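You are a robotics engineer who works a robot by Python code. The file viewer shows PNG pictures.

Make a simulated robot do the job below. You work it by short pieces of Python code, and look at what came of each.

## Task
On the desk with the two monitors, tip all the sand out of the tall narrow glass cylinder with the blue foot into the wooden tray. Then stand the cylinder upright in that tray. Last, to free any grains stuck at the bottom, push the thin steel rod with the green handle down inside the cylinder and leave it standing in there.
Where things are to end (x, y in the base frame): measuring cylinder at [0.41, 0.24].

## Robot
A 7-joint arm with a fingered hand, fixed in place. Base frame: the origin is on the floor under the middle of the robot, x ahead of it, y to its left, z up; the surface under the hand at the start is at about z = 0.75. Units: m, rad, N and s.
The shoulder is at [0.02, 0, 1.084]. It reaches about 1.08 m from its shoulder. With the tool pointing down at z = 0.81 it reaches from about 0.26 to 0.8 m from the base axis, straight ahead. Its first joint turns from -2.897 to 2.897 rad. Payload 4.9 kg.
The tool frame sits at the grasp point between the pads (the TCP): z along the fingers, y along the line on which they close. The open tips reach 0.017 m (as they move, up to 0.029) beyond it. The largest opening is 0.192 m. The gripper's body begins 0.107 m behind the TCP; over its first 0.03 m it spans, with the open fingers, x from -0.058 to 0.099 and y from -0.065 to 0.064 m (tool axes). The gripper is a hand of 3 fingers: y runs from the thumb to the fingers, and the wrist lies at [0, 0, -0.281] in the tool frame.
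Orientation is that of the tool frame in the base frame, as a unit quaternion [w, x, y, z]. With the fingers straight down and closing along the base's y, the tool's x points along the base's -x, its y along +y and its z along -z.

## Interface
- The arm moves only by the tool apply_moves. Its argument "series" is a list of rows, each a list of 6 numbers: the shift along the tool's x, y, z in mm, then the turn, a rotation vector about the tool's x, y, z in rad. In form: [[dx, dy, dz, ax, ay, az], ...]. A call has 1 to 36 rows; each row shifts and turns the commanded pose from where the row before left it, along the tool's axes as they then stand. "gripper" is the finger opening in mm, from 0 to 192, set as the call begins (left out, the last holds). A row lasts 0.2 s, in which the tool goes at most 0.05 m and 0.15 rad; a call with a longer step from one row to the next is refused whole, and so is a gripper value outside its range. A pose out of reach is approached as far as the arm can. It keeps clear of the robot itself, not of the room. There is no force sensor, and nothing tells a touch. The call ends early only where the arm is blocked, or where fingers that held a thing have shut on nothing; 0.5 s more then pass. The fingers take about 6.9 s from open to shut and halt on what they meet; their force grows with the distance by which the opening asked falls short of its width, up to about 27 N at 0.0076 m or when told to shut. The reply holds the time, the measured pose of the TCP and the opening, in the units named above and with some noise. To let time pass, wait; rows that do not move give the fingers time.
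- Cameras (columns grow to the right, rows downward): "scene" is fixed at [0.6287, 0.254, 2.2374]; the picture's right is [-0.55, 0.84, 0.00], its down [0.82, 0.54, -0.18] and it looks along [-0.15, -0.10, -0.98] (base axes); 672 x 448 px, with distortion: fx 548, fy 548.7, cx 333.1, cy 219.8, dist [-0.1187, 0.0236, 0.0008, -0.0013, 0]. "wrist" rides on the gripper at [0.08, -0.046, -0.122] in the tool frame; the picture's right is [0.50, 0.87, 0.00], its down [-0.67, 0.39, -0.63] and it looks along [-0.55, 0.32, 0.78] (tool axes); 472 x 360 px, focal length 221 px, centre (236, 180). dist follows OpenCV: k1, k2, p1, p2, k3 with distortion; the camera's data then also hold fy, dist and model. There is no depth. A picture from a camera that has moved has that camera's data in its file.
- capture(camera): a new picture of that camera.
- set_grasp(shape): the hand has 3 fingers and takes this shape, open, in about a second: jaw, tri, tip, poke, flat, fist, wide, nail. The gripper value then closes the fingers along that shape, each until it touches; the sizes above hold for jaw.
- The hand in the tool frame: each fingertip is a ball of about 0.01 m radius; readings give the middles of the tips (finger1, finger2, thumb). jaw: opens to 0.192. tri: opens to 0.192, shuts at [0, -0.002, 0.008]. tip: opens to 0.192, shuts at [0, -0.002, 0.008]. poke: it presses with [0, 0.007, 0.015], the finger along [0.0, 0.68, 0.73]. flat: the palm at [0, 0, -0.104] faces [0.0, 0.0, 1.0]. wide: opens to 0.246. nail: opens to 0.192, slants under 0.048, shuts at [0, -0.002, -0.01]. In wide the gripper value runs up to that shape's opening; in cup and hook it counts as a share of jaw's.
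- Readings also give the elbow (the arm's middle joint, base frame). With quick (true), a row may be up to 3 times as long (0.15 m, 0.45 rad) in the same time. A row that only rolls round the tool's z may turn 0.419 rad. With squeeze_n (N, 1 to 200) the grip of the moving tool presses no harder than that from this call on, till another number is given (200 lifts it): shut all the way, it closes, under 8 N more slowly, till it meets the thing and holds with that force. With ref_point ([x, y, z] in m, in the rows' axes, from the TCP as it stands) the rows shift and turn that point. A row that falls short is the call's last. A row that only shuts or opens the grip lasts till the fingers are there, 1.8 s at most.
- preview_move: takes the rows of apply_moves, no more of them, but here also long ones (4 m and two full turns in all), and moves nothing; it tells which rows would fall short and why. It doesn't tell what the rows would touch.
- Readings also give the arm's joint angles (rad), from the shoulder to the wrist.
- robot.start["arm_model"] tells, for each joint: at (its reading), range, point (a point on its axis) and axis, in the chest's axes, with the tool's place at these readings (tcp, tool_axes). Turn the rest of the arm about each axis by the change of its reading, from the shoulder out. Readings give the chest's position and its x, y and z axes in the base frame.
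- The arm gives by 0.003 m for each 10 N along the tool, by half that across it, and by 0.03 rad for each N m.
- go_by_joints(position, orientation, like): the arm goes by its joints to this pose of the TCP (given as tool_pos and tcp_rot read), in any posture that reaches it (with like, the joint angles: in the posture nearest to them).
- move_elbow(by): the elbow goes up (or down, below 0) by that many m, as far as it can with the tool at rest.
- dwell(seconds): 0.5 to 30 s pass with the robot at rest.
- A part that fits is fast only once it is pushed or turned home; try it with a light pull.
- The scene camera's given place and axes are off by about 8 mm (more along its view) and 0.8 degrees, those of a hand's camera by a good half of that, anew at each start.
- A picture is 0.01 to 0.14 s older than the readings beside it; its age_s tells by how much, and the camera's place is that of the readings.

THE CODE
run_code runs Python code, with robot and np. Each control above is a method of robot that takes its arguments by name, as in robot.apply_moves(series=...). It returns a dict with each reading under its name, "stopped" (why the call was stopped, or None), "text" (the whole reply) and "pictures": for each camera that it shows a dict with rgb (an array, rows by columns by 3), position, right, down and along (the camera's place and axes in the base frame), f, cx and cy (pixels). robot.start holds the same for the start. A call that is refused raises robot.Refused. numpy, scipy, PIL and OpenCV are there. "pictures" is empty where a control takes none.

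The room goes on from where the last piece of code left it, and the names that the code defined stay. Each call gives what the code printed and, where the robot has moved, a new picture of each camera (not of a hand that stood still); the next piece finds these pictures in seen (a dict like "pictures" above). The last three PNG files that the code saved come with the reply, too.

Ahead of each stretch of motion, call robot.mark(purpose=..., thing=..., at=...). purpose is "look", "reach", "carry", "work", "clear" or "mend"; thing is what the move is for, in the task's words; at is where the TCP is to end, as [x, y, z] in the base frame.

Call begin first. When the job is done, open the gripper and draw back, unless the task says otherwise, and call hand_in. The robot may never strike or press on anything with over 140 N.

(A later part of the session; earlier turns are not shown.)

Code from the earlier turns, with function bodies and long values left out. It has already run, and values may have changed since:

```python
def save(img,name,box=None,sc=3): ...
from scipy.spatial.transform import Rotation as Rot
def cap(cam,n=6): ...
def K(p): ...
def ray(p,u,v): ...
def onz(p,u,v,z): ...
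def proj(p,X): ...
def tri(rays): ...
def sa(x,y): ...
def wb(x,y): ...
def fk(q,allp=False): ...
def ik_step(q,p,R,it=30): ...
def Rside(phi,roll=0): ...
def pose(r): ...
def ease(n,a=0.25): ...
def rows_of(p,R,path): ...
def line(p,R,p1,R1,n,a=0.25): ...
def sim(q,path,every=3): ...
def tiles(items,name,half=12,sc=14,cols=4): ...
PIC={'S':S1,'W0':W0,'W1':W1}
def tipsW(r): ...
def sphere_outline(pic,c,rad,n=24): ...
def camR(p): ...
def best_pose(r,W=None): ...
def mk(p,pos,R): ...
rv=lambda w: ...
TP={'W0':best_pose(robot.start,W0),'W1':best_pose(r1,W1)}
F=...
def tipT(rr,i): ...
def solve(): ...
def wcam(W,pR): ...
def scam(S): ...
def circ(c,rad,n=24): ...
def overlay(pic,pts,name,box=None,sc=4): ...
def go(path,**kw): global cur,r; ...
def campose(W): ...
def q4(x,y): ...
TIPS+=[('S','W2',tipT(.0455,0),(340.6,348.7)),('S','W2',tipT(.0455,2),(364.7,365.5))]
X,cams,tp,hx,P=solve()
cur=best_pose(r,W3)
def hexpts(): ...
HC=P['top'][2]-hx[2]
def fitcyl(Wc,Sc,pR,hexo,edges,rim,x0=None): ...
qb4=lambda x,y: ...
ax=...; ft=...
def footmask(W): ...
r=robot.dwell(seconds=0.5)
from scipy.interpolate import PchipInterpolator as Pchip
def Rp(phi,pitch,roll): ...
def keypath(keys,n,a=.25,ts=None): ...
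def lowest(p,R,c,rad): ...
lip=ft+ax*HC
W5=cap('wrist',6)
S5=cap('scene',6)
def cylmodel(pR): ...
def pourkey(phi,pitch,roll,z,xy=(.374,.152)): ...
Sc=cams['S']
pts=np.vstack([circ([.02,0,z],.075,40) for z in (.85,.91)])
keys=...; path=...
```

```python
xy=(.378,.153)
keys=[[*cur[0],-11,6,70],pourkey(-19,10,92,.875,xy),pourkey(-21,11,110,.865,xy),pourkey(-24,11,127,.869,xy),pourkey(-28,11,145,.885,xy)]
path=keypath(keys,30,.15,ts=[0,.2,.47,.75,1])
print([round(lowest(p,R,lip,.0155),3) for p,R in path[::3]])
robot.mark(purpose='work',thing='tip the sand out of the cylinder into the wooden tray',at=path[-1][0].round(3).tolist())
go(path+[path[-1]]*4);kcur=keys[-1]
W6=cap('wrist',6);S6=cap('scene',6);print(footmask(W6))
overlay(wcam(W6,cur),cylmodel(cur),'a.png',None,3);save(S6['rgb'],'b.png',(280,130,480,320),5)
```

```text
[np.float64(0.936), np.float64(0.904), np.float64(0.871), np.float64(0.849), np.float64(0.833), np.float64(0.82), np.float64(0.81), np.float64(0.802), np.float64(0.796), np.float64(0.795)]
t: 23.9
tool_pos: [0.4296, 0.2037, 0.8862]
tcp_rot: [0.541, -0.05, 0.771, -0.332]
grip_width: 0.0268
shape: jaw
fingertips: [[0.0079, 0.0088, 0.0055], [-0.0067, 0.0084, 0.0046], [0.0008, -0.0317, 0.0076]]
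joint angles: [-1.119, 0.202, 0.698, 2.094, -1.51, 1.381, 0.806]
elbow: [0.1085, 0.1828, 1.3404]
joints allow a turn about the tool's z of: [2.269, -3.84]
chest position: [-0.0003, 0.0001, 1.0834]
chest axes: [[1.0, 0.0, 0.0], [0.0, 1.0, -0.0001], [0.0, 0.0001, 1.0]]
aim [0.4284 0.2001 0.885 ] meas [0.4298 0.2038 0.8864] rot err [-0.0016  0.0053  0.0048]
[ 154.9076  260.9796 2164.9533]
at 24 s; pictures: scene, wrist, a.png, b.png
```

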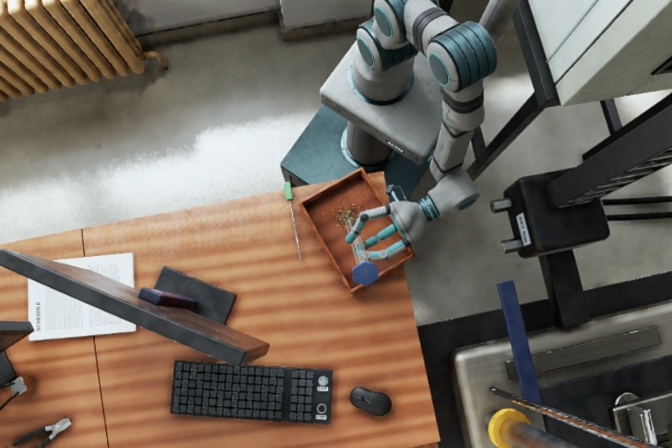

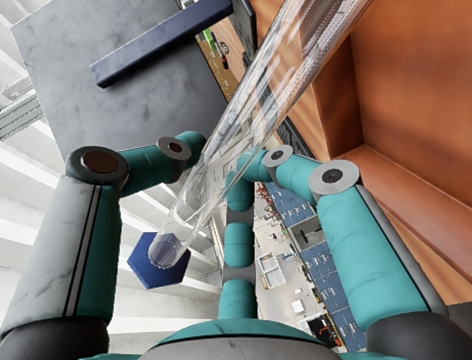

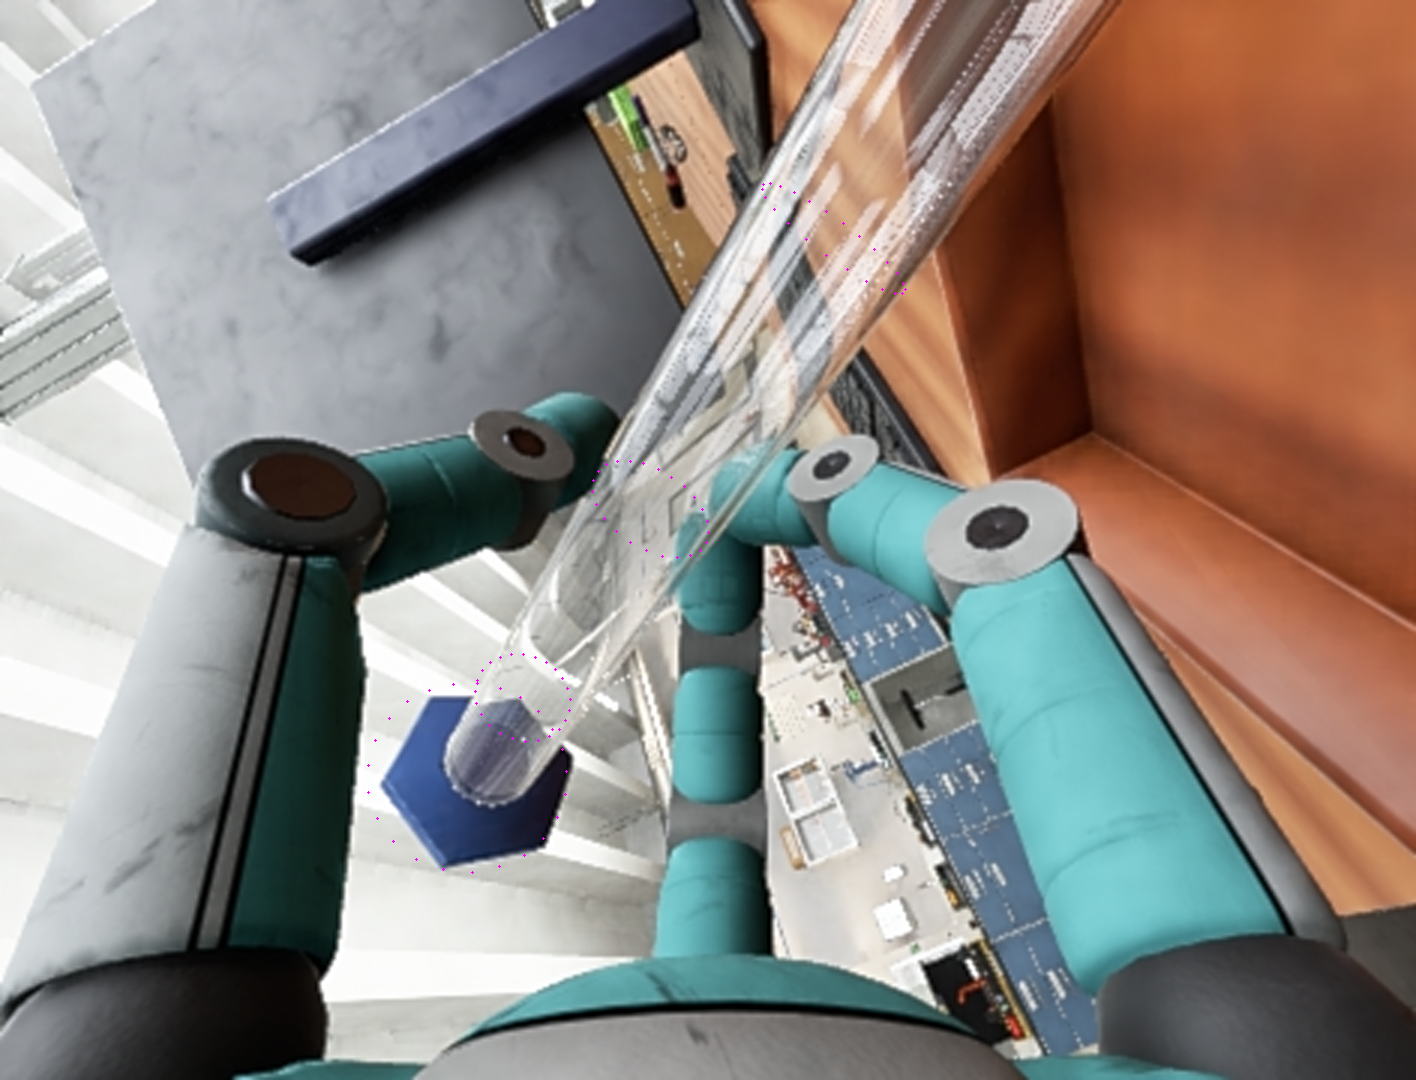

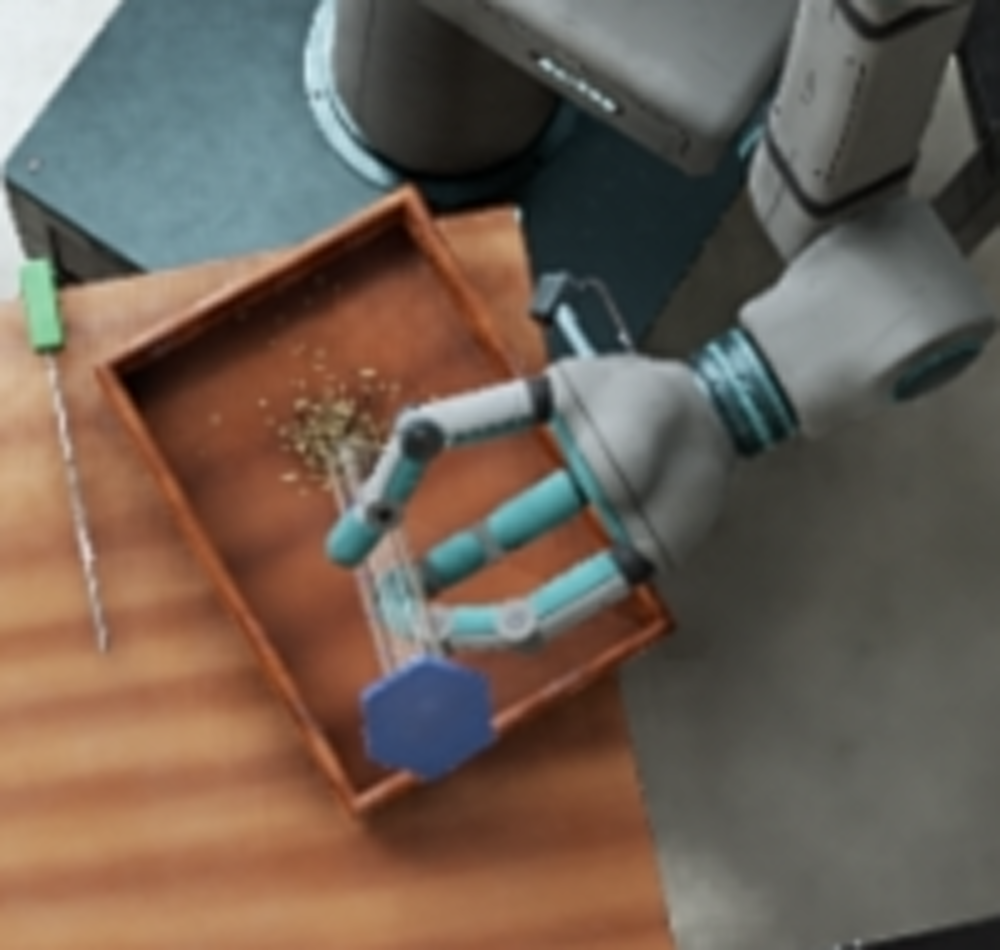

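```python
TA,TB,TC,TD=P['trayA'],P['trayB'],onz(Sc,298.6,202.6,.792),onz(Sc,362,166.7,.792)
tc=(TA+TB+TC+TD)/4;tu=(TA+TB-TC-TD);tu[2]=0;TL=np.linalg.norm(tu)/4;tu/=np.linalg.norm(tu);tv=np.array([tu[1],-tu[0],0]);TW=(TA+TC-TB-TD)@tv/4
print(tc,tu,TL,TW,'target',(np.array([.41,.24,0])-tc)@tu,(np.array([.41,.24,0])-tc)@tv)
w6=wcam(W6,best_pose(r,W6));w5=wcam(W5,campose(W5))
for z in (.754,.758,.762):
    o=[onz(w6,363.3,143.7,z),onz(w5,296,324,z),onz(w5,293,195,z),onz(w5,470,114,z),onz(w6,352,35,z),onz(w6,470,206,z),onz(cams['W0'],332,81.5,z)]
    print(z,[(round((a-tc)@tu,4).item(),round((a-tc)@tv,4).item()) for a in o])
def wallclear(pts):
    d=pts-tc;u=np.abs(d@tu);v=np.abs(d@tv)
    s=np.maximum(u-TL+.004,v-TW+.004);h=np.maximum(np.abs(s)-.004,0)
    return np.sqrt(h**2+np.maximum(pts[:,2]-.792,0)**2).min()
Rh=Rp(-24,3.3,0.6);ph=np.array([.41,.24,.758+.004+.018])-Rh@ft;print(ph)
keys=[[*cur[0],*kcur[3:]],[.42,.212,.915,-27,9,100],[.411,.212,.94,-26,6,50],[.405,.217,.941,-25,4,12],[*ph,-24,3.3,0.6]]
path=keypath(keys,25,.2,ts=[0,.26,.54,.77,1])
print([round(wallclear(cylmodel(x)),3).item() for x in path])
rows=rows_of(*cur,path);print(np.linalg.norm(np.array(rows)[:,3:],axis=1).max(),robot.preview_move(series=rows+[[-22,0,0,0,0,0]])['text'])
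print([(p-.281*R[:,2]).round(3) for p,R in path[::4]])
```

```text
[0.3784 0.1648 0.7919] [0.436  0.8999 0.    ] 0.138696693932761 0.0986986623126006 target 0.08146968888240791 -0.004337415661817704
0.754 [(0.1413, 0.1003), (0.1348, -0.0883), (0.1339, 0.0621), (-0.0566, 0.0951), (0.0297, 0.0958), (0.1396, -0.0122), (0.1331, -0.0923)]
0.758 [(0.1358, 0.0935), (0.1327, -0.0887), (0.1318, 0.0591), (-0.0554, 0.0915), (0.0279, 0.0892), (0.1341, -0.0152), (0.1313, -0.0915)]
0.762 [(0.1303, 0.0868), (0.1306, -0.0891), (0.1297, 0.056), (-0.0541, 0.0879), (0.0262, 0.0826), (0.1287, -0.0182), (0.1294, -0.0907)]
[0.4064 0.2247 0.9139]
[0.077, 0.078, 0.082, 0.089, 0.099, 0.112, 0.126, 0.13, 0.116, 0.101, 0.086, 0.07, 0.053, 0.04, 0.031, 0.032, 0.03, 0.027, 0.024, 0.019, 0.016, 0.016, 0.017, 0.017, 0.016]
0.15783785488389046 every row is in reach
fingertips at the last pose, as now bent (base frame): [[0.406, 0.214, 0.9], [0.406, 0.215, 0.885], [0.425, 0.25, 0.892]]
[array([0.186, 0.334, 0.941]), array([0.178, 0.338, 0.952]), array([0.169, 0.337, 0.964]), array([0.161, 0.335, 0.97 ]), array([0.152, 0.335, 0.962]), array([0.15 , 0.337, 0.948]), array([0.15 , 0.339, 0.93 ])]
at 24 s; pictures: scene, wrist
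```

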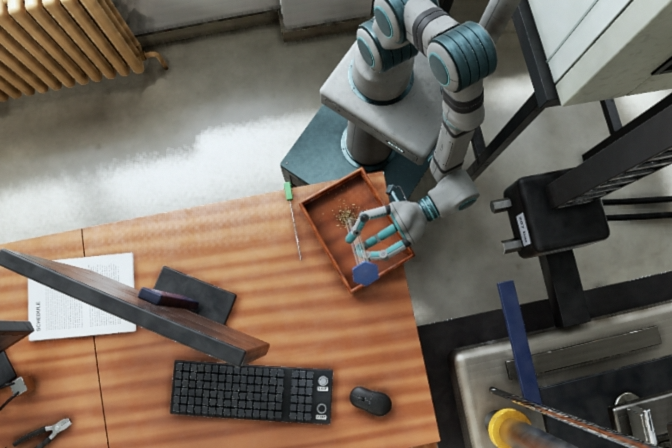

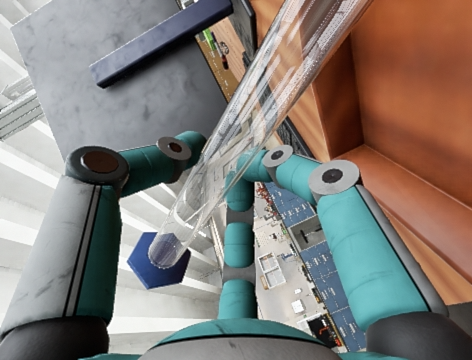

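```python
keys[-1][2]=.910
path=keypath(keys,27,.2,ts=[0,.26,.54,.77,1])
robot.mark(purpose='carry',thing='stand the cylinder upright in the wooden tray',at=[.406,.225,.894])
go(path)
W7=cap('wrist',6);S7=cap('scene',6);print(footmask(W7));c7=best_pose(r,W7);print(c7[0])
overlay(wcam(W7,c7),np.vstack([cylmodel(c7),circ([.41,.24,.758],.033)]),'b.png',(100,0,380,320),4)
tiles([('W7 foot',W7,(156,260))],'a.png',half=38,sc=11,cols=1)
tiles([('S7',S7,proj(Sc,c7[0]+c7[1]@lip)[0],proj(Sc,cylmodel(c7)))],'c.png',half=25,sc=14,cols=1)
```

```text
t: 29.8
tool_pos: [0.4054, 0.2237, 0.9097]
tcp_rot: [0.14, 0.709, -0.158, 0.673]
grip_width: 0.0268
shape: jaw
fingertips: [[0.0079, 0.0088, 0.0055], [-0.0067, 0.0084, 0.0046], [0.0008, -0.0317, 0.0076]]
joint angles: [-1.218, 0.387, 0.464, 2.231, -1.496, 1.517, -1.618]
elbow: [0.1009, 0.2184, 1.3406]
joints allow a turn about the tool's z of: [4.712, -1.396]
chest position: [-0.0003, 0.0001, 1.0834]
chest axes: [[1.0, 0.0, -0.0001], [0.0, 1.0, -0.0001], [0.0001, 0.0001, 1.0]]
aim [0.4064 0.2247 0.91  ] meas [0.4057 0.2235 0.9101] rot err [ 0.0021 -0.002  -0.0056]
[ 157.7327  259.7303 2522.2933]
[0.4064 0.2239 0.9104]
at 30 s; pictures: scene, wrist, b.png, a.png, c.png
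```

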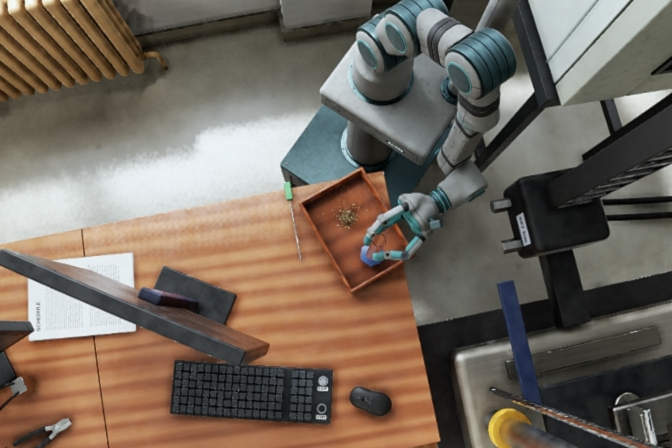

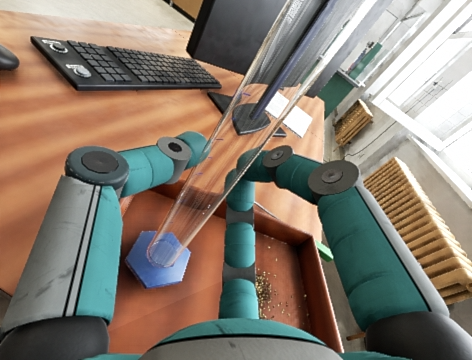

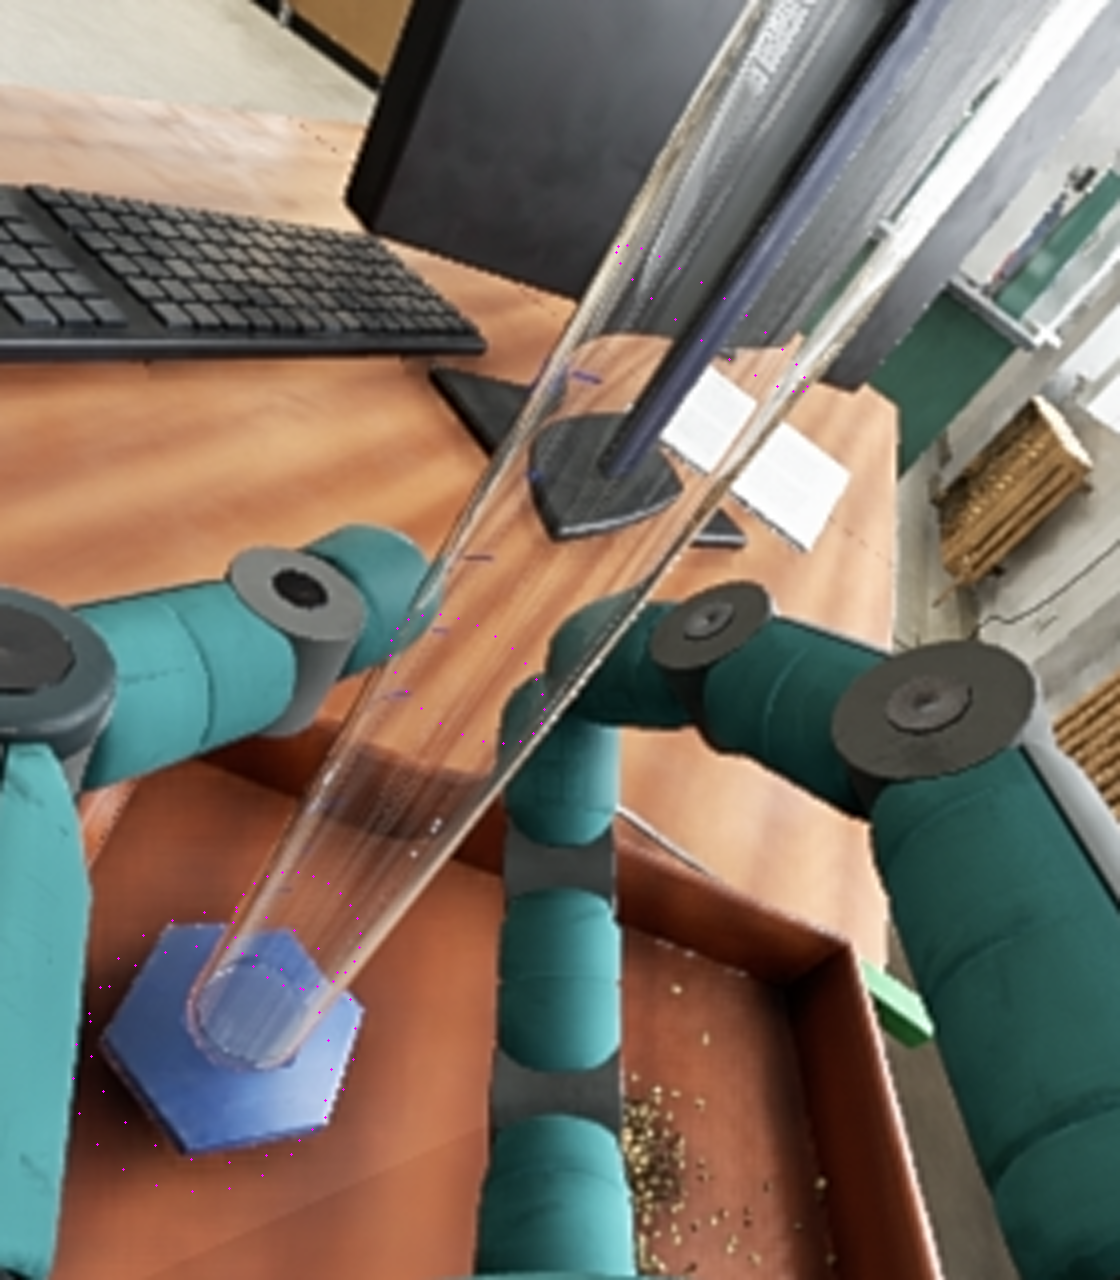

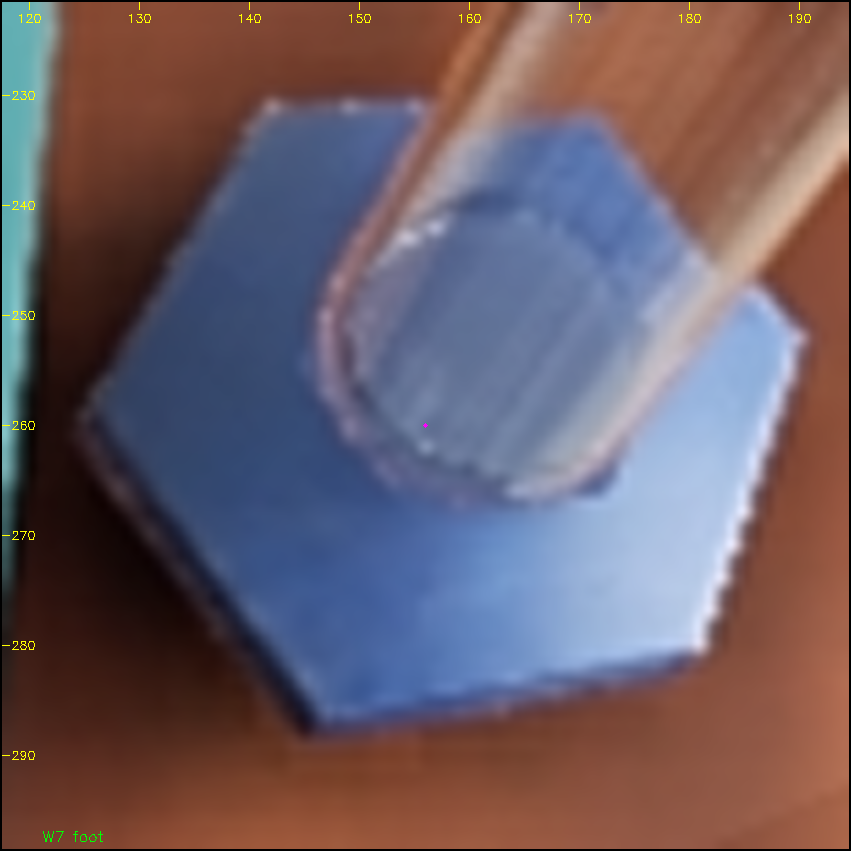

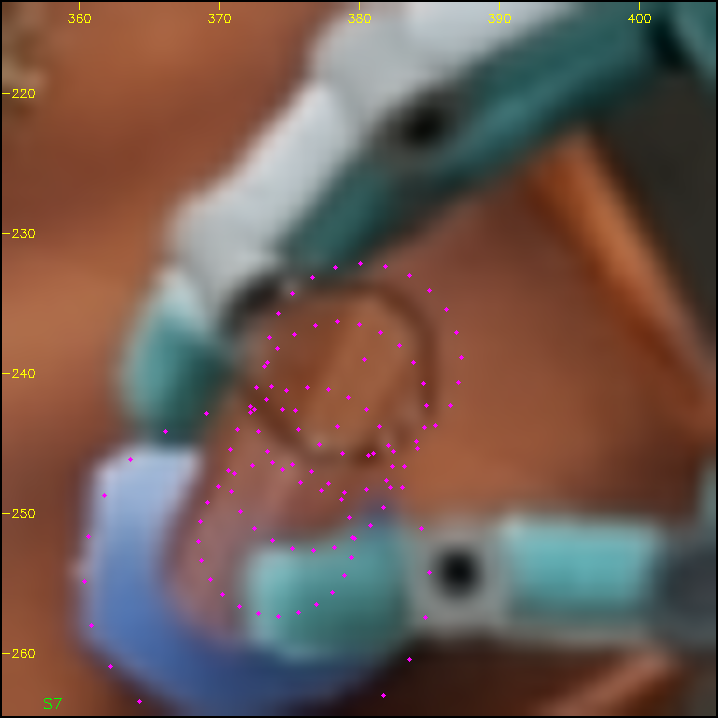

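```python
PIC['W7']=W7;TP['W7']=c7;PIC['W5']=W5;TP['W5']=((campose(W5)[0]+np.array([0.4055,0.262,0.9007]))/2,campose(W5)[1])
F['kbdleft']['W7']=q4(486,343);F['trayC']['W7']=q4(849,937);F['rodtip']['W5']=(1156.5/3-.5,291.5/3-.5)
TIPS+=[('S','W7',np.array([0,-.0317,.008]),(375.9,255.9))]
hx0=hx.copy()
X,cams,tp,hx,P=solve();Sc=cams['S'];c7=tp['W7']
ft,ax,xx=fitcyl(wcam(W7,c7),scam(S7),c7,{0:(190.7,252),1:(181.5,280.5),2:(146.5,286.3),3:(126,258.5),4:(141.6,230.5)},[q4(*e) for e in [(748,0),(580,305),(445,545),(322,765),(1118,0),(880,296),(655,583),(452,858)]],(378.8,240))
print('world axis',c7[1]@ax,'foot',c7[0]+c7[1]@ft)
```

```text
rms 0.5956210703819491 mount [ 0.0004 -0.0013 -0.0007  0.0044  0.0085  0.0041] scene [-0.0048 -0.0021 -0.0078  0.0058  0.0005 -0.0152]
hex [ 0.6533  0.3321  0.7538  0.0329 -1.0983] sd [0.0013 0.0005 0.0014 0.0003 0.0073]
trayA [0.527  0.2484 0.7928]
rodtip [0.5286 0.0866 0.7576]
monbase [ 0.7015 -0.0018  0.7527]
knob2 [0.8162 0.3513 0.7665]
kbdfar [0.8377 0.3924 0.7596]
kbdleft [ 0.9361 -0.0364  0.7617]
trayB [0.35   0.3325 0.7923]
trayC [ 0.4063 -0.0029  0.7915]
deskc [0.715  0.6579 0.7511]
top [0.6525 0.3322 1.0001]
rms 0.86 foot [-0.1319 -0.0115  0.0057] axis [ 0.9976 -0.0125 -0.0688] at grip [ 0.     -0.0131 -0.0034] lip [ 0.1143 -0.0145 -0.0113] spin -0.13
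world axis [-0.0113  0.0042  0.9999] foot [0.4102 0.2366 0.7785]
at 30 s; pictures: none, as the robot has not moved
```

```python
cur=c7
a=cur[1]@ax;Rn=rv(0.7*np.cross(a,[0,0,1.]))@cur[1]
pn=np.array([.41,.2395,0])-Rn@ft;pn[2]=.8935
go(line(*cur,pn,Rn,6,.45))
W8=cap('wrist',6);S8=cap('scene',6);print(footmask(W7),footmask(W8),campose(W8)[0])
save(np.hstack([W7['rgb'][170:330,100:260],W8['rgb'][170:330,100:260]]),'a.png',None,5)
```

```text
t: 31.2
tool_pos: [0.4071, 0.2261, 0.8938]
tcp_rot: [0.139, 0.713, -0.16, 0.669]
grip_width: 0.0268
shape: jaw
fingertips: [[0.0079, 0.0088, 0.0055], [-0.0067, 0.0084, 0.0046], [0.0008, -0.0317, 0.0076]]
joint angles: [-1.218, 0.424, 0.475, 2.199, -1.496, 1.506, -1.599]
elbow: [0.1025, 0.2285, 1.3286]
joints allow a turn about the tool's z of: [4.712, -1.396]
chest position: [-0.0003, 0.0001, 1.0834]
chest axes: [[1.0, 0.0, 0.0], [0.0, 1.0, 0.0], [0.0, 0.0, 1.0]]
aim [0.4072 0.2263 0.8935] meas [0.4071 0.2264 0.8944] rot err [ 0.0035  0.0009 -0.0002]
[ 157.7327  259.7303 2522.2933] [ 159.5193  258.0545 2435.5733] [0.4093 0.227  0.8953]
at 31 s; pictures: scene, wrist, a.png
```

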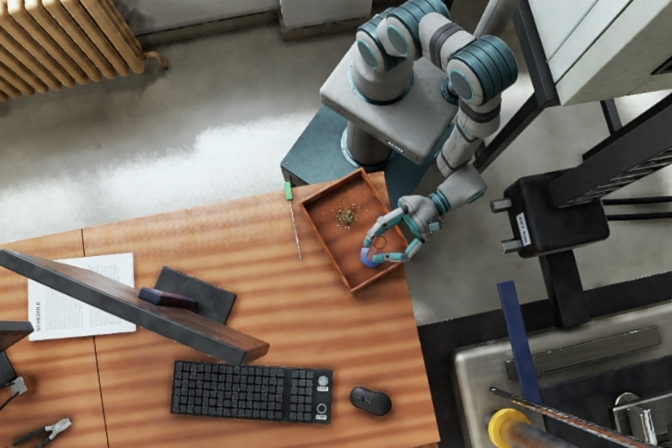

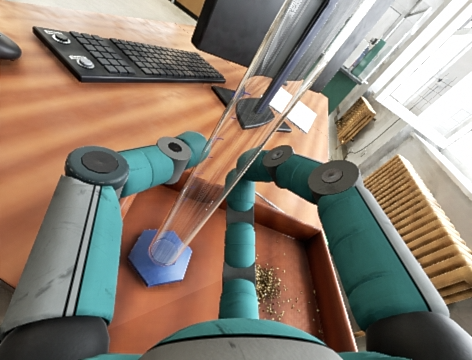

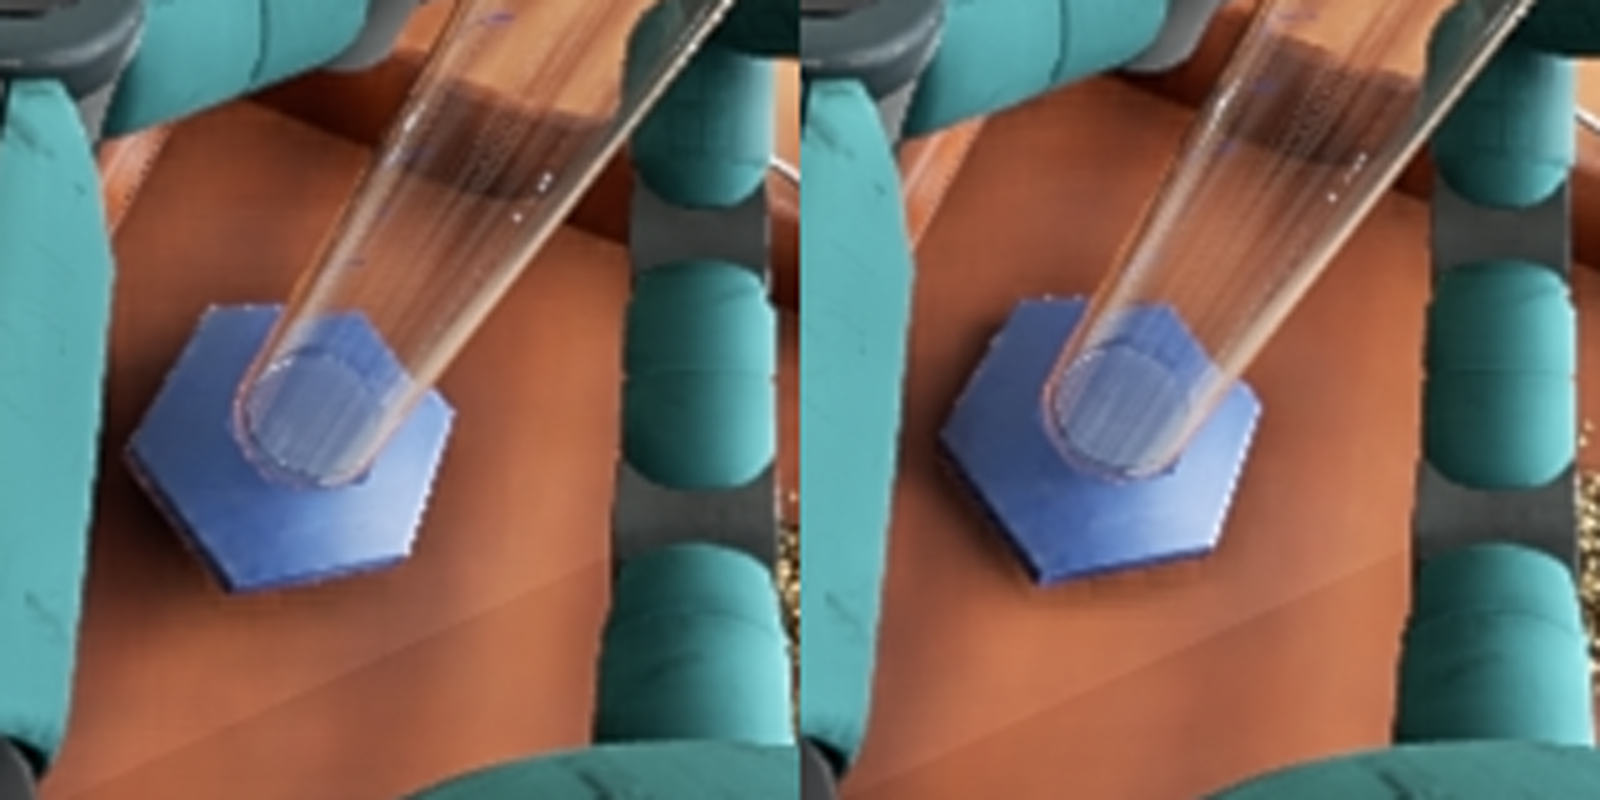

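```python
robot.mark(purpose='clear',thing='measuring cylinder standing in the tray',at=[.355,.25,.97])
r=robot.apply_moves(series=[[0]*6]*2,gripper=92);print(r['text'])
W9=cap('wrist',8);S9=cap('scene',8);print(footmask(W9),campose(W9)[0])
save(W9['rgb'],'a.png',None,3);save(S9['rgb'],'b.png',(330,200,430,290),9)
```

```text
t: 32.6
tool_pos: [0.4066, 0.2262, 0.8944]
tcp_rot: [0.14, 0.714, -0.159, 0.668]
grip_width: 0.0917
shape: jaw
fingertips: [[0.0477, 0.0269, 0.008], [-0.0475, 0.0281, 0.0085], [0.0006, -0.0557, 0.0086]]
joint angles: [-1.216, 0.426, 0.475, 2.197, -1.496, 1.504, -1.6]
elbow: [0.1034, 0.2263, 1.3303]
joints allow a turn about the tool's z of: [4.712, -1.396]
chest position: [-0.0003, 0.0001, 1.0834]
chest axes: [[1.0, 0.0, 0.0], [0.0, 1.0, -0.0001], [0.0, 0.0001, 1.0]]
[ 159.3772  256.5719 2434.3667] [0.4071 0.2256 0.8936]
at 33 s; pictures: scene, wrist, a.png, b.png
```

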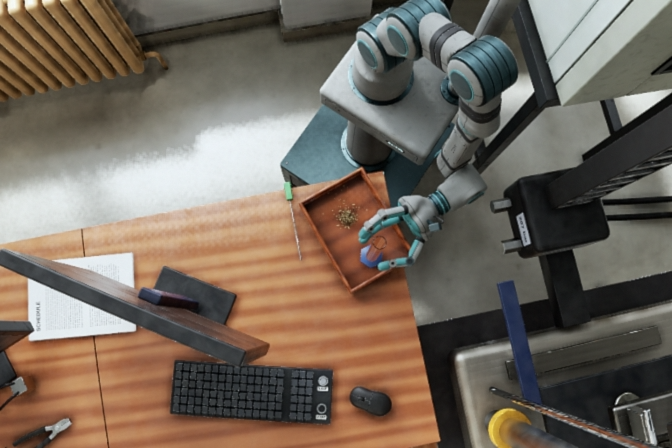

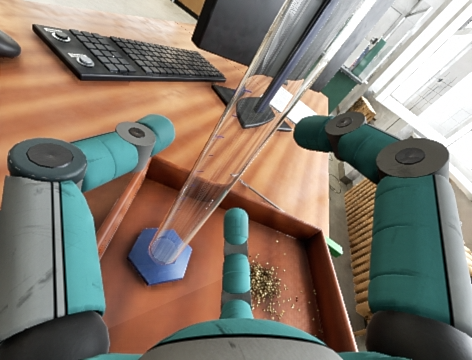

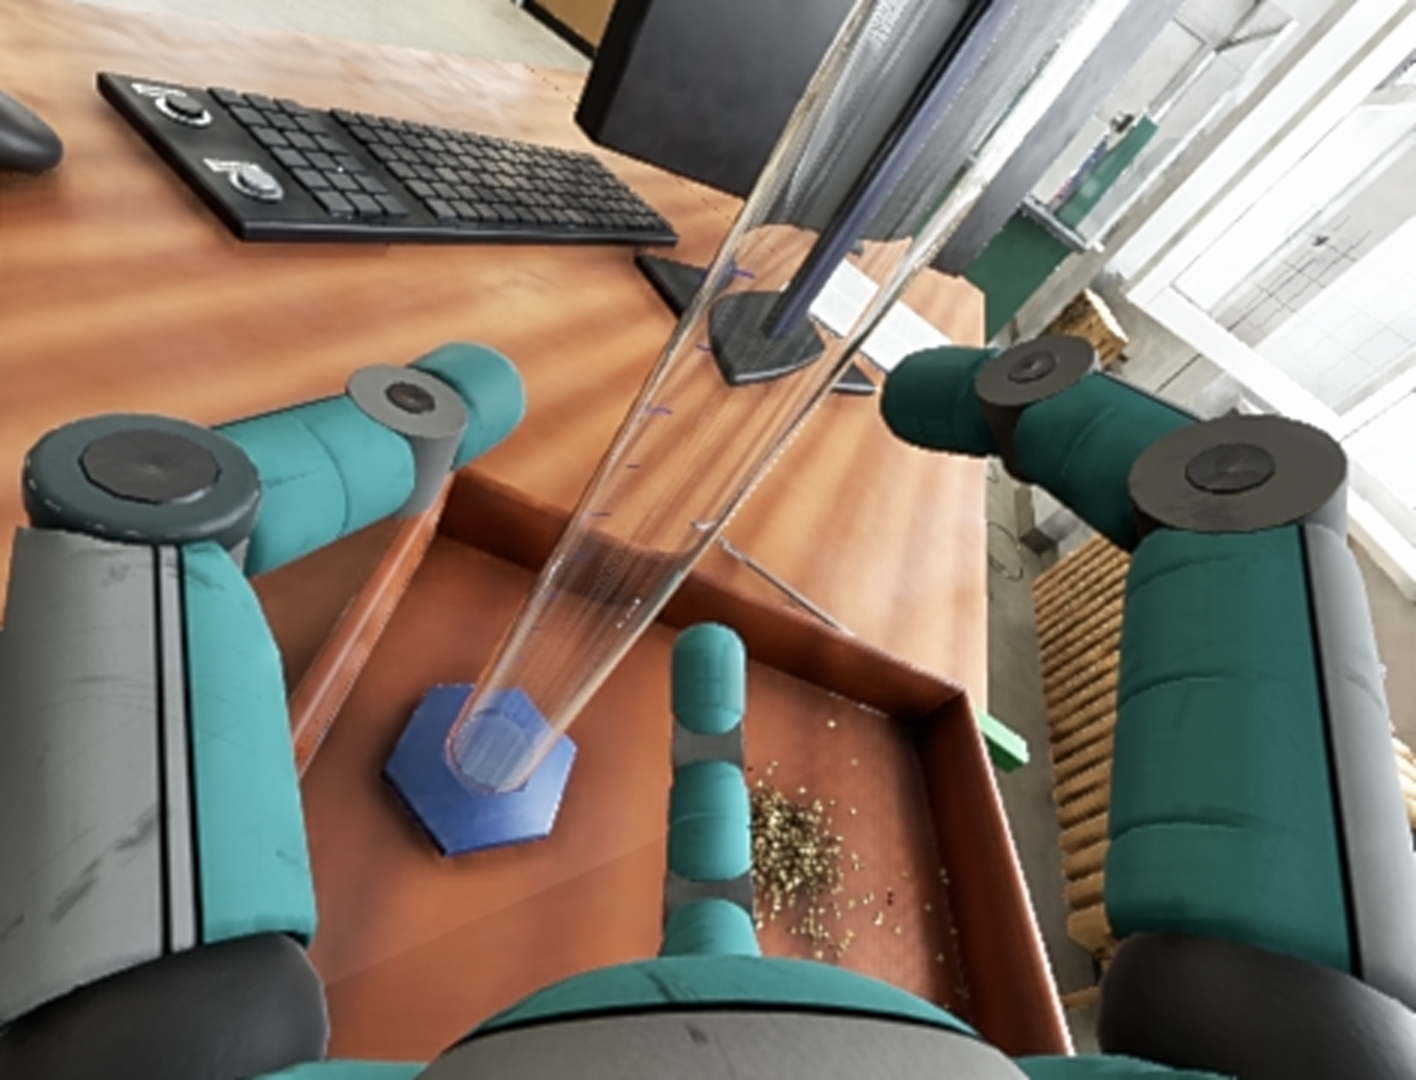

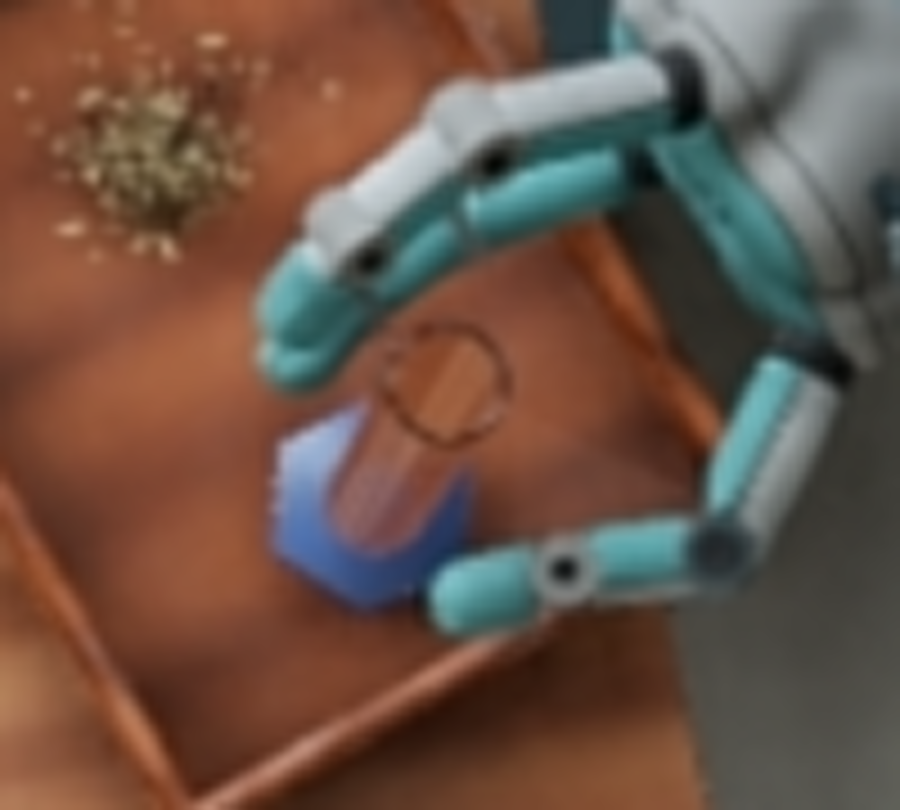

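```python
q3=lambda x,y:((x+.5)/3-.5,(y+.5)/3-.5)
r9=r;PIC['W9']=W9;TP['W9']=best_pose(r,W9)
F['kbdleft']['W9']=q3(678,238);F['trayC']['W9']=q3(965,690);F['kbdfar']['W9']=q3(97,71);F['knob2']['W9']=q3(186,110)
s9=lambda x,y:(330+(x+.5)/9-.5,200+(y+.5)/9-.5)
TIPS+=[('S','W9',tipT(.0557,2),s9(466,596)),('S','W9',tipT(.0557,0),s9(296,311))]
X,cams,tp,hx,P=solve();Sc=cams['S'];c9=tp['W9'];HC=P['top'][2]-hx[2]
f9,a9,xx=fitcyl(cams['W9'],Sc,c9,{0:q3(579,747),1:q3(551,833),2:q3(447,851),3:q3(385,768),4:q3(433,684)},[q3(*e) for e in [(856,0),(745,203),(650,377),(562,540),(1130,0),(925,270),(800,425),(660,610)]],s9(447,385))
print('foot',c9[0]+c9[1]@f9,'top',c9[0]+c9[1]@(f9+a9*HC),onz(Sc,*s9(447,385),1.008))
CY=np.array([.411,.239,1.008])
def fingerpts(rr,az):
    k=np.array([[rr,.008],[rr+np.interp(rr,[.01,.0317,.058],[.019,.014,.008]),-.017],[rr+np.interp(rr,[.01,.0317,.058],[.046,.038,.028]),-.054],[.051,-.11]])
    k=np.vstack([np.linspace(k[i],k[i+1],6) for i in range(3)]);az=np.radians(az)
    return np.c_[k[:,0]*np.cos(az),k[:,0]*np.sin(az),k[:,1],np.linspace(.01,.014,18)]
def handpts(rf,rt=None):
    return np.vstack([fingerpts(rf,30),fingerpts(rf,150),fingerpts(rt or rf,-90),[[0,0,-.15,.066],[.08,-.046,-.13,.025],[0,0,-.22,.04],[0,0,-.281,.065]]])
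def cylclear(pR,H):
    w=pR[0]+H[:,:3]@pR[1].T;d=np.maximum(np.linalg.norm(w[:,:2]-CY[:2],axis=1)-.0155,0)
    return (np.hypot(d,np.maximum(w[:,2]-CY[2],0))-H[:,3]).min()
cur=c9
keys=[[*cur[0],-24,4,0.6],[.366,.246,.925,-26,10,0],[.345,.236,.975,-26,30,0],[.335,.15,1.0,-5,62,0],[.36,.01,.95,28,85,0],[.385,-.06,.85,45,90,0]]
path=keypath(keys,26,.2,ts=[0,.15,.3,.53,.78,1])
print([round(cylclear(x,handpts(.056)),3).item() for x in path])
rows=rows_of(*cur,path);print(np.linalg.norm(np.array(rows)[:,3:],axis=1).max(),np.linalg.norm(np.array(rows)[:,:3],axis=1).max(),robot.preview_move(series=rows+[[0,0,85,0,0,0]])['text'])
q=sim(np.array(r['joint angles']),path,3)
```

```text
rms 0.6369407007735732 mount [ 0.0004 -0.0011 -0.0008  0.005   0.0075  0.0031] scene [-0.0053 -0.0004 -0.008   0.0063 -0.0006 -0.0143]
hex [ 0.6532  0.3319  0.7538  0.0329 -1.0974] sd [0.0012 0.0005 0.0014 0.0003 0.0072]
trayA [0.5269 0.2483 0.7931]
rodtip [0.5287 0.0866 0.758 ]
monbase [ 0.7012 -0.002   0.7533]
knob2 [0.8161 0.3509 0.7666]
kbdfar [0.8374 0.3919 0.7607]
kbdleft [ 0.9366 -0.0362  0.7614]
trayB [0.3499 0.3326 0.7916]
trayC [ 0.4058 -0.0031  0.7914]
deskc [0.7151 0.6577 0.7505]
top [0.6524 0.3323 1.    ]
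rms 0.65 foot [-0.1303 -0.0105  0.0084] axis [ 0.9959 -0.0204 -0.0876] at grip [ 0.     -0.0132 -0.003 ] lip [ 0.1148 -0.0155 -0.0131] spin -0.128
foot [0.4119 0.2377 0.7635] top [0.4087 0.2413 1.0095] [0.4122 0.2393 1.008 ]
[0.015, 0.014, 0.014, 0.017, 0.023, 0.028, 0.032, 0.032, 0.03, 0.027, 0.026, 0.031, 0.041, 0.054, 0.072, 0.091, 0.111, 0.131, 0.136, 0.14, 0.145, 0.151, 0.158, 0.164, 0.168, 0.169]
0.1452822566417848 30.46120754390415 would fall short: row 13, 14, 15, 16, 17, 18, 19, 20, 21, 22, 23, 24, 25, 26, 27 (row 13: joint 4, 7 at its end (1 is at the shoulder); short by 0.005 m and 0.035 rad; another posture of the arm reaches the last pose)
fingertips at the last pose, as now bent (base frame): [[0.438, -0.046, 0.757], [0.37, -0.114, 0.757], [0.345, -0.021, 0.756]]
0 [0.405 0.228 0.895] q [-1.22  0.42  0.47  2.2  -1.49  1.5  -1.6 ] err 0.000 wrist [0.15 0.34 0.91] elb [0.1  0.23 1.33] j5 [0.12 0.27 1.2 ]
3 [0.378 0.243 0.912] q [-1.32  0.36  0.43  2.22 -1.36  1.48 -1.69] err 0.000 wrist [0.13 0.36 0.95] elb [0.07 0.21 1.35] j5 [0.09 0.27 1.22]
6 [0.353 0.243 0.954] q [-1.38  0.11  0.33  2.36 -1.21  1.34 -1.91] err 0.000 wrist [0.11 0.36 1.05] elb [0.05 0.13 1.41] j5 [0.06 0.21 1.3 ]
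9 [0.341 0.222 0.986] q [-1.3  -0.21  0.18  2.52 -1.02  1.11 -2.29] err 0.000 wrist [0.14 0.31 1.16] elb [ 0.02 -0.    1.44] j5 [0.05 0.11 1.36]
12 [0.335 0.164 0.999] q [-1.04 -0.67  0.25  2.57 -0.68  0.88 -3.  ] err 0.036 wrist [0.19 0.19 1.25] elb [-0.06 -0.13  1.41] j5 [ 0.01 -0.01  1.37]
15 [0.342 0.091 0.988] q [-0.57 -0.5  -0.01  2.57 -0.13  0.82 -3.  ] err 0.367 wrist [0.27 0.08 1.27] elb [-0.1  -0.08  1.42] j5 [ 0.02 -0.    1.39]
18 [0.359 0.014 0.953] q [-0.41 -0.5   0.18  2.53 -0.27  0.75 -3.  ] err 0.507 wrist [0.29 0.05 1.22] elb [-0.08 -0.04  1.43] j5 [0.04 0.01 1.38]
21 [ 0.374 -0.035  0.902] q [ 0.31 -0.11  0.08  2.35  2.86 -0.81 -2.57] err 0.112 wrist [ 0.36 -0.04  1.17] elb [ 0.03 -0.    1.45] j5 [ 0.15 -0.04  1.38]
24 [ 0.384 -0.059  0.854] q [ 0.35  0.15 -0.12  2.43  2.86 -0.68 -2.7 ] err 0.099 wrist [ 0.37 -0.06  1.13] elb [ 0.09 -0.02  1.44] j5 [ 0.2  -0.06  1.36]
25 [ 0.385 -0.06   0.85 ] q [ 0.35  0.18 -0.15  2.45  2.86 -0.67 -2.71] err 0.099 wrist [ 0.37 -0.06  1.12] elb [ 0.09 -0.03  1.44] j5 [ 0.2  -0.07  1.36]
at 33 s; pictures: scene, wrist
```

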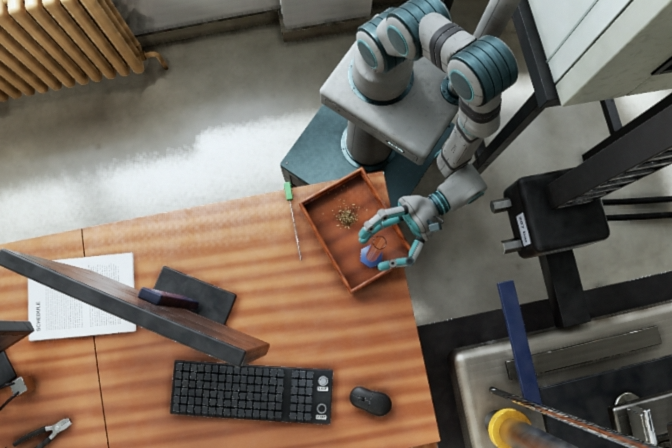

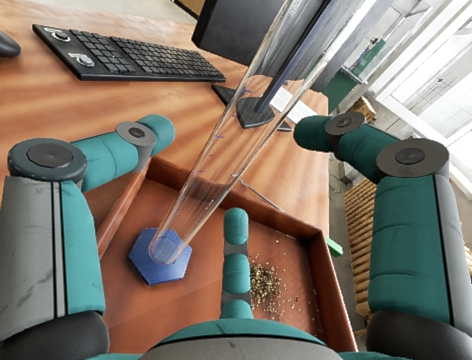

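```python
CY=np.array([.4113,.239,1.009])
qs=np.array(r['joint angles'])
qs,_=ik_step(qs,*cur)
qr,e=ik_step(qs,np.array([.358,.25,.93]),Rp(-26,10,0));print(qr,e)
Rrod=Rp(45,90,0)
qg,e=ik_step(np.array([0,.15,.35,1.95,0,.8,.8]),np.array([.392,-.062,.845]),Rrod);print(qg,e)
qv,e=ik_step((qr+qg)/2,np.array([.365,.07,.93]),fk((qr+qg)/2)[1]);print(qv,e,fk((qr+qg)/2)[0])
def jpath(qk,ts,n,a):
    f=Pchip(ts,np.array(qk));ss=np.linspace(0,1,300);PP=[fk(q) for q in f(ss)]
    d=np.r_[0,np.cumsum([np.hypot(np.linalg.norm(b[0]-a_[0])/.04,Rot.from_matrix(b[1]@a_[1].T).magnitude()/.15) for a_,b in zip(PP,PP[1:])])]
    return [fk(q) for q in f(np.interp(ease(n,a)*d[-1],d,ss))]
path=jpath([qs,qr,qv,qg],[0,.1,.55,1],42,.12)
print([round(cylclear(x,handpts(.056)),3).item() for x in path])
rows=rows_of(*cur,path);print(np.linalg.norm(np.array(rows)[:,3:],axis=1).round(3),np.linalg.norm(np.array(rows)[:,:3],axis=1).round(0))
print(robot.preview_move(series=rows_of(*cur,path[1::2])+[[0,0,78,0,0,0]])['text'])
q=sim(np.array(r['joint angles']),path,3)
```

```text
[-1.3879  0.2899  0.3978  2.2593 -1.272   1.4511 -1.7596] 6.73387331857493e-08
[-0.0171 -0.0819  0.3624  2.1749  0.0001  0.6861  0.8025] 1.6111686204737437e-08
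[-0.7862  0.064   0.2693  2.1418 -0.5277  1.2817 -0.5731] 4.312297440532957e-08 [0.355  0.0198 0.8516]
[0.014, 0.011, 0.015, 0.03, 0.021, 0.005, -0.01, -0.011, -0.012, -0.012, -0.012, -0.001, 0.012, 0.02, 0.011, 0.004, -0.001, -0.004, -0.004, -0.001, 0.005, 0.012, 0.02, 0.029, 0.039, 0.049, 0.059, 0.07, 0.08, 0.092, 0.103, 0.111, 0.118, 0.117, 0.119, 0.123, 0.13, 0.14, 0.152, 0.162, 0.169, 0.171]
[0.007 0.02  0.033 0.075 0.127 0.131 0.132 0.132 0.132 0.133 0.133 0.133 0.133 0.133 0.134 0.134 0.134 0.134 0.134 0.134 0.134 0.134 0.134 0.135 0.136 0.136
 0.136 0.136 0.136 0.136 0.136 0.136 0.135 0.135 0.134 0.134 0.133 0.131 0.117 0.092 0.059 0.02 ] [ 5. 16. 24. 22. 13. 12. 12. 11. 11. 11. 11. 10. 10. 10. 10. 10. 10. 10. 10. 10. 10. 10.  9.  8.  8.  7.  7.  7.  7.  7.  8.  8.  8.  9.  9. 10. 10. 11. 10.
  8.  5.  2.]
every row is in reach
fingertips at the last pose, as now bent (base frame): [[0.444, -0.048, 0.759], [0.377, -0.116, 0.758], [0.352, -0.023, 0.758]]
0 [0.404 0.229 0.897] q [-1.23  0.42  0.47  2.2  -1.48  1.5  -1.61] err 0.000 wrist [0.15 0.34 0.92] elb [0.1  0.22 1.33] j5 [0.12 0.27 1.2 ]
3 [0.358 0.249 0.93 ] q [-1.39  0.29  0.4   2.26 -1.27  1.45 -1.76] err 0.000 wrist [0.11 0.37 0.98] elb [0.06 0.19 1.37] j5 [0.07 0.26 1.25]
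6 [0.357 0.214 0.941] q [-1.33  0.21  0.35  2.24 -1.06  1.41 -1.64] err 0.000 wrist [0.15 0.38 1.03] elb [0.06 0.16 1.39] j5 [0.08 0.24 1.28]
9 [0.363 0.182 0.944] q [-1.23  0.16  0.33  2.21 -0.93  1.39 -1.44] err 0.000 wrist [0.2  0.38 1.06] elb [0.07 0.14 1.4 ] j5 [0.1  0.23 1.3 ]
12 [0.368 0.151 0.944] q [-1.12  0.13  0.32  2.18 -0.81  1.37 -1.22] err 0.000 wrist [0.25 0.36 1.09] elb [0.08 0.12 1.41] j5 [0.12 0.21 1.31]
15 [0.37  0.121 0.942] q [-1.    0.1   0.31  2.15 -0.71  1.34 -1.  ] err 0.000 wrist [0.29 0.33 1.11] elb [0.09 0.11 1.41] j5 [0.15 0.2  1.32]
18 [0.37  0.092 0.937] q [-0.89  0.07  0.3   2.13 -0.61  1.32 -0.76] err 0.000 wrist [0.34 0.3  1.13] elb [0.09 0.09 1.42] j5 [0.16 0.18 1.33]
21 [0.363 0.066 0.928] q [-0.77  0.04  0.3   2.13 -0.51  1.28 -0.53] err 0.000 wrist [0.37 0.25 1.14] elb [0.1  0.07 1.42] j5 [0.18 0.15 1.34]
24 [0.357 0.045 0.914] q [-0.64  0.01  0.3   2.13 -0.4   1.21 -0.31] err 0.000 wrist [0.39 0.2  1.15] elb [0.1  0.06 1.42] j5 [0.19 0.13 1.35]
27 [0.357 0.029 0.899] q [-0.52 -0.01  0.3   2.13 -0.31  1.13 -0.08] err 0.000 wrist [0.41 0.15 1.15] elb [0.1  0.04 1.43] j5 [0.2  0.1  1.35]
30 [0.363 0.014 0.885] q [-0.4  -0.03  0.31  2.14 -0.22  1.03  0.14] err 0.000 wrist [0.42 0.09 1.15] elb [0.1  0.03 1.43] j5 [0.21 0.08 1.35]
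33 [ 0.373 -0.004  0.871] q [-0.27 -0.05  0.33  2.14 -0.14  0.92  0.36] err 0.000 wrist [0.42 0.04 1.15] elb [0.09 0.02 1.43] j5 [0.21 0.05 1.35]
36 [ 0.384 -0.029  0.858] q [-0.15 -0.07  0.34  2.16 -0.07  0.81  0.58] err 0.000 wrist [ 0.41 -0.01  1.14] elb [0.09 0.01 1.43] j5 [0.21 0.03 1.35]
39 [ 0.391 -0.055  0.848] q [-0.04 -0.08  0.36  2.17 -0.01  0.71  0.76] err 0.000 wrist [ 0.4  -0.05  1.13] elb [0.09 0.   1.43] j5 [0.21 0.01 1.35]
41 [ 0.392 -0.062  0.845] q [-0.02 -0.08  0.36  2.17  0.    0.69  0.8 ] err 0.000 wrist [ 0.39 -0.06  1.13] elb [0.09 0.   1.43] j5 [0.21 0.   1.35]
at 33 s; pictures: scene, wrist
```

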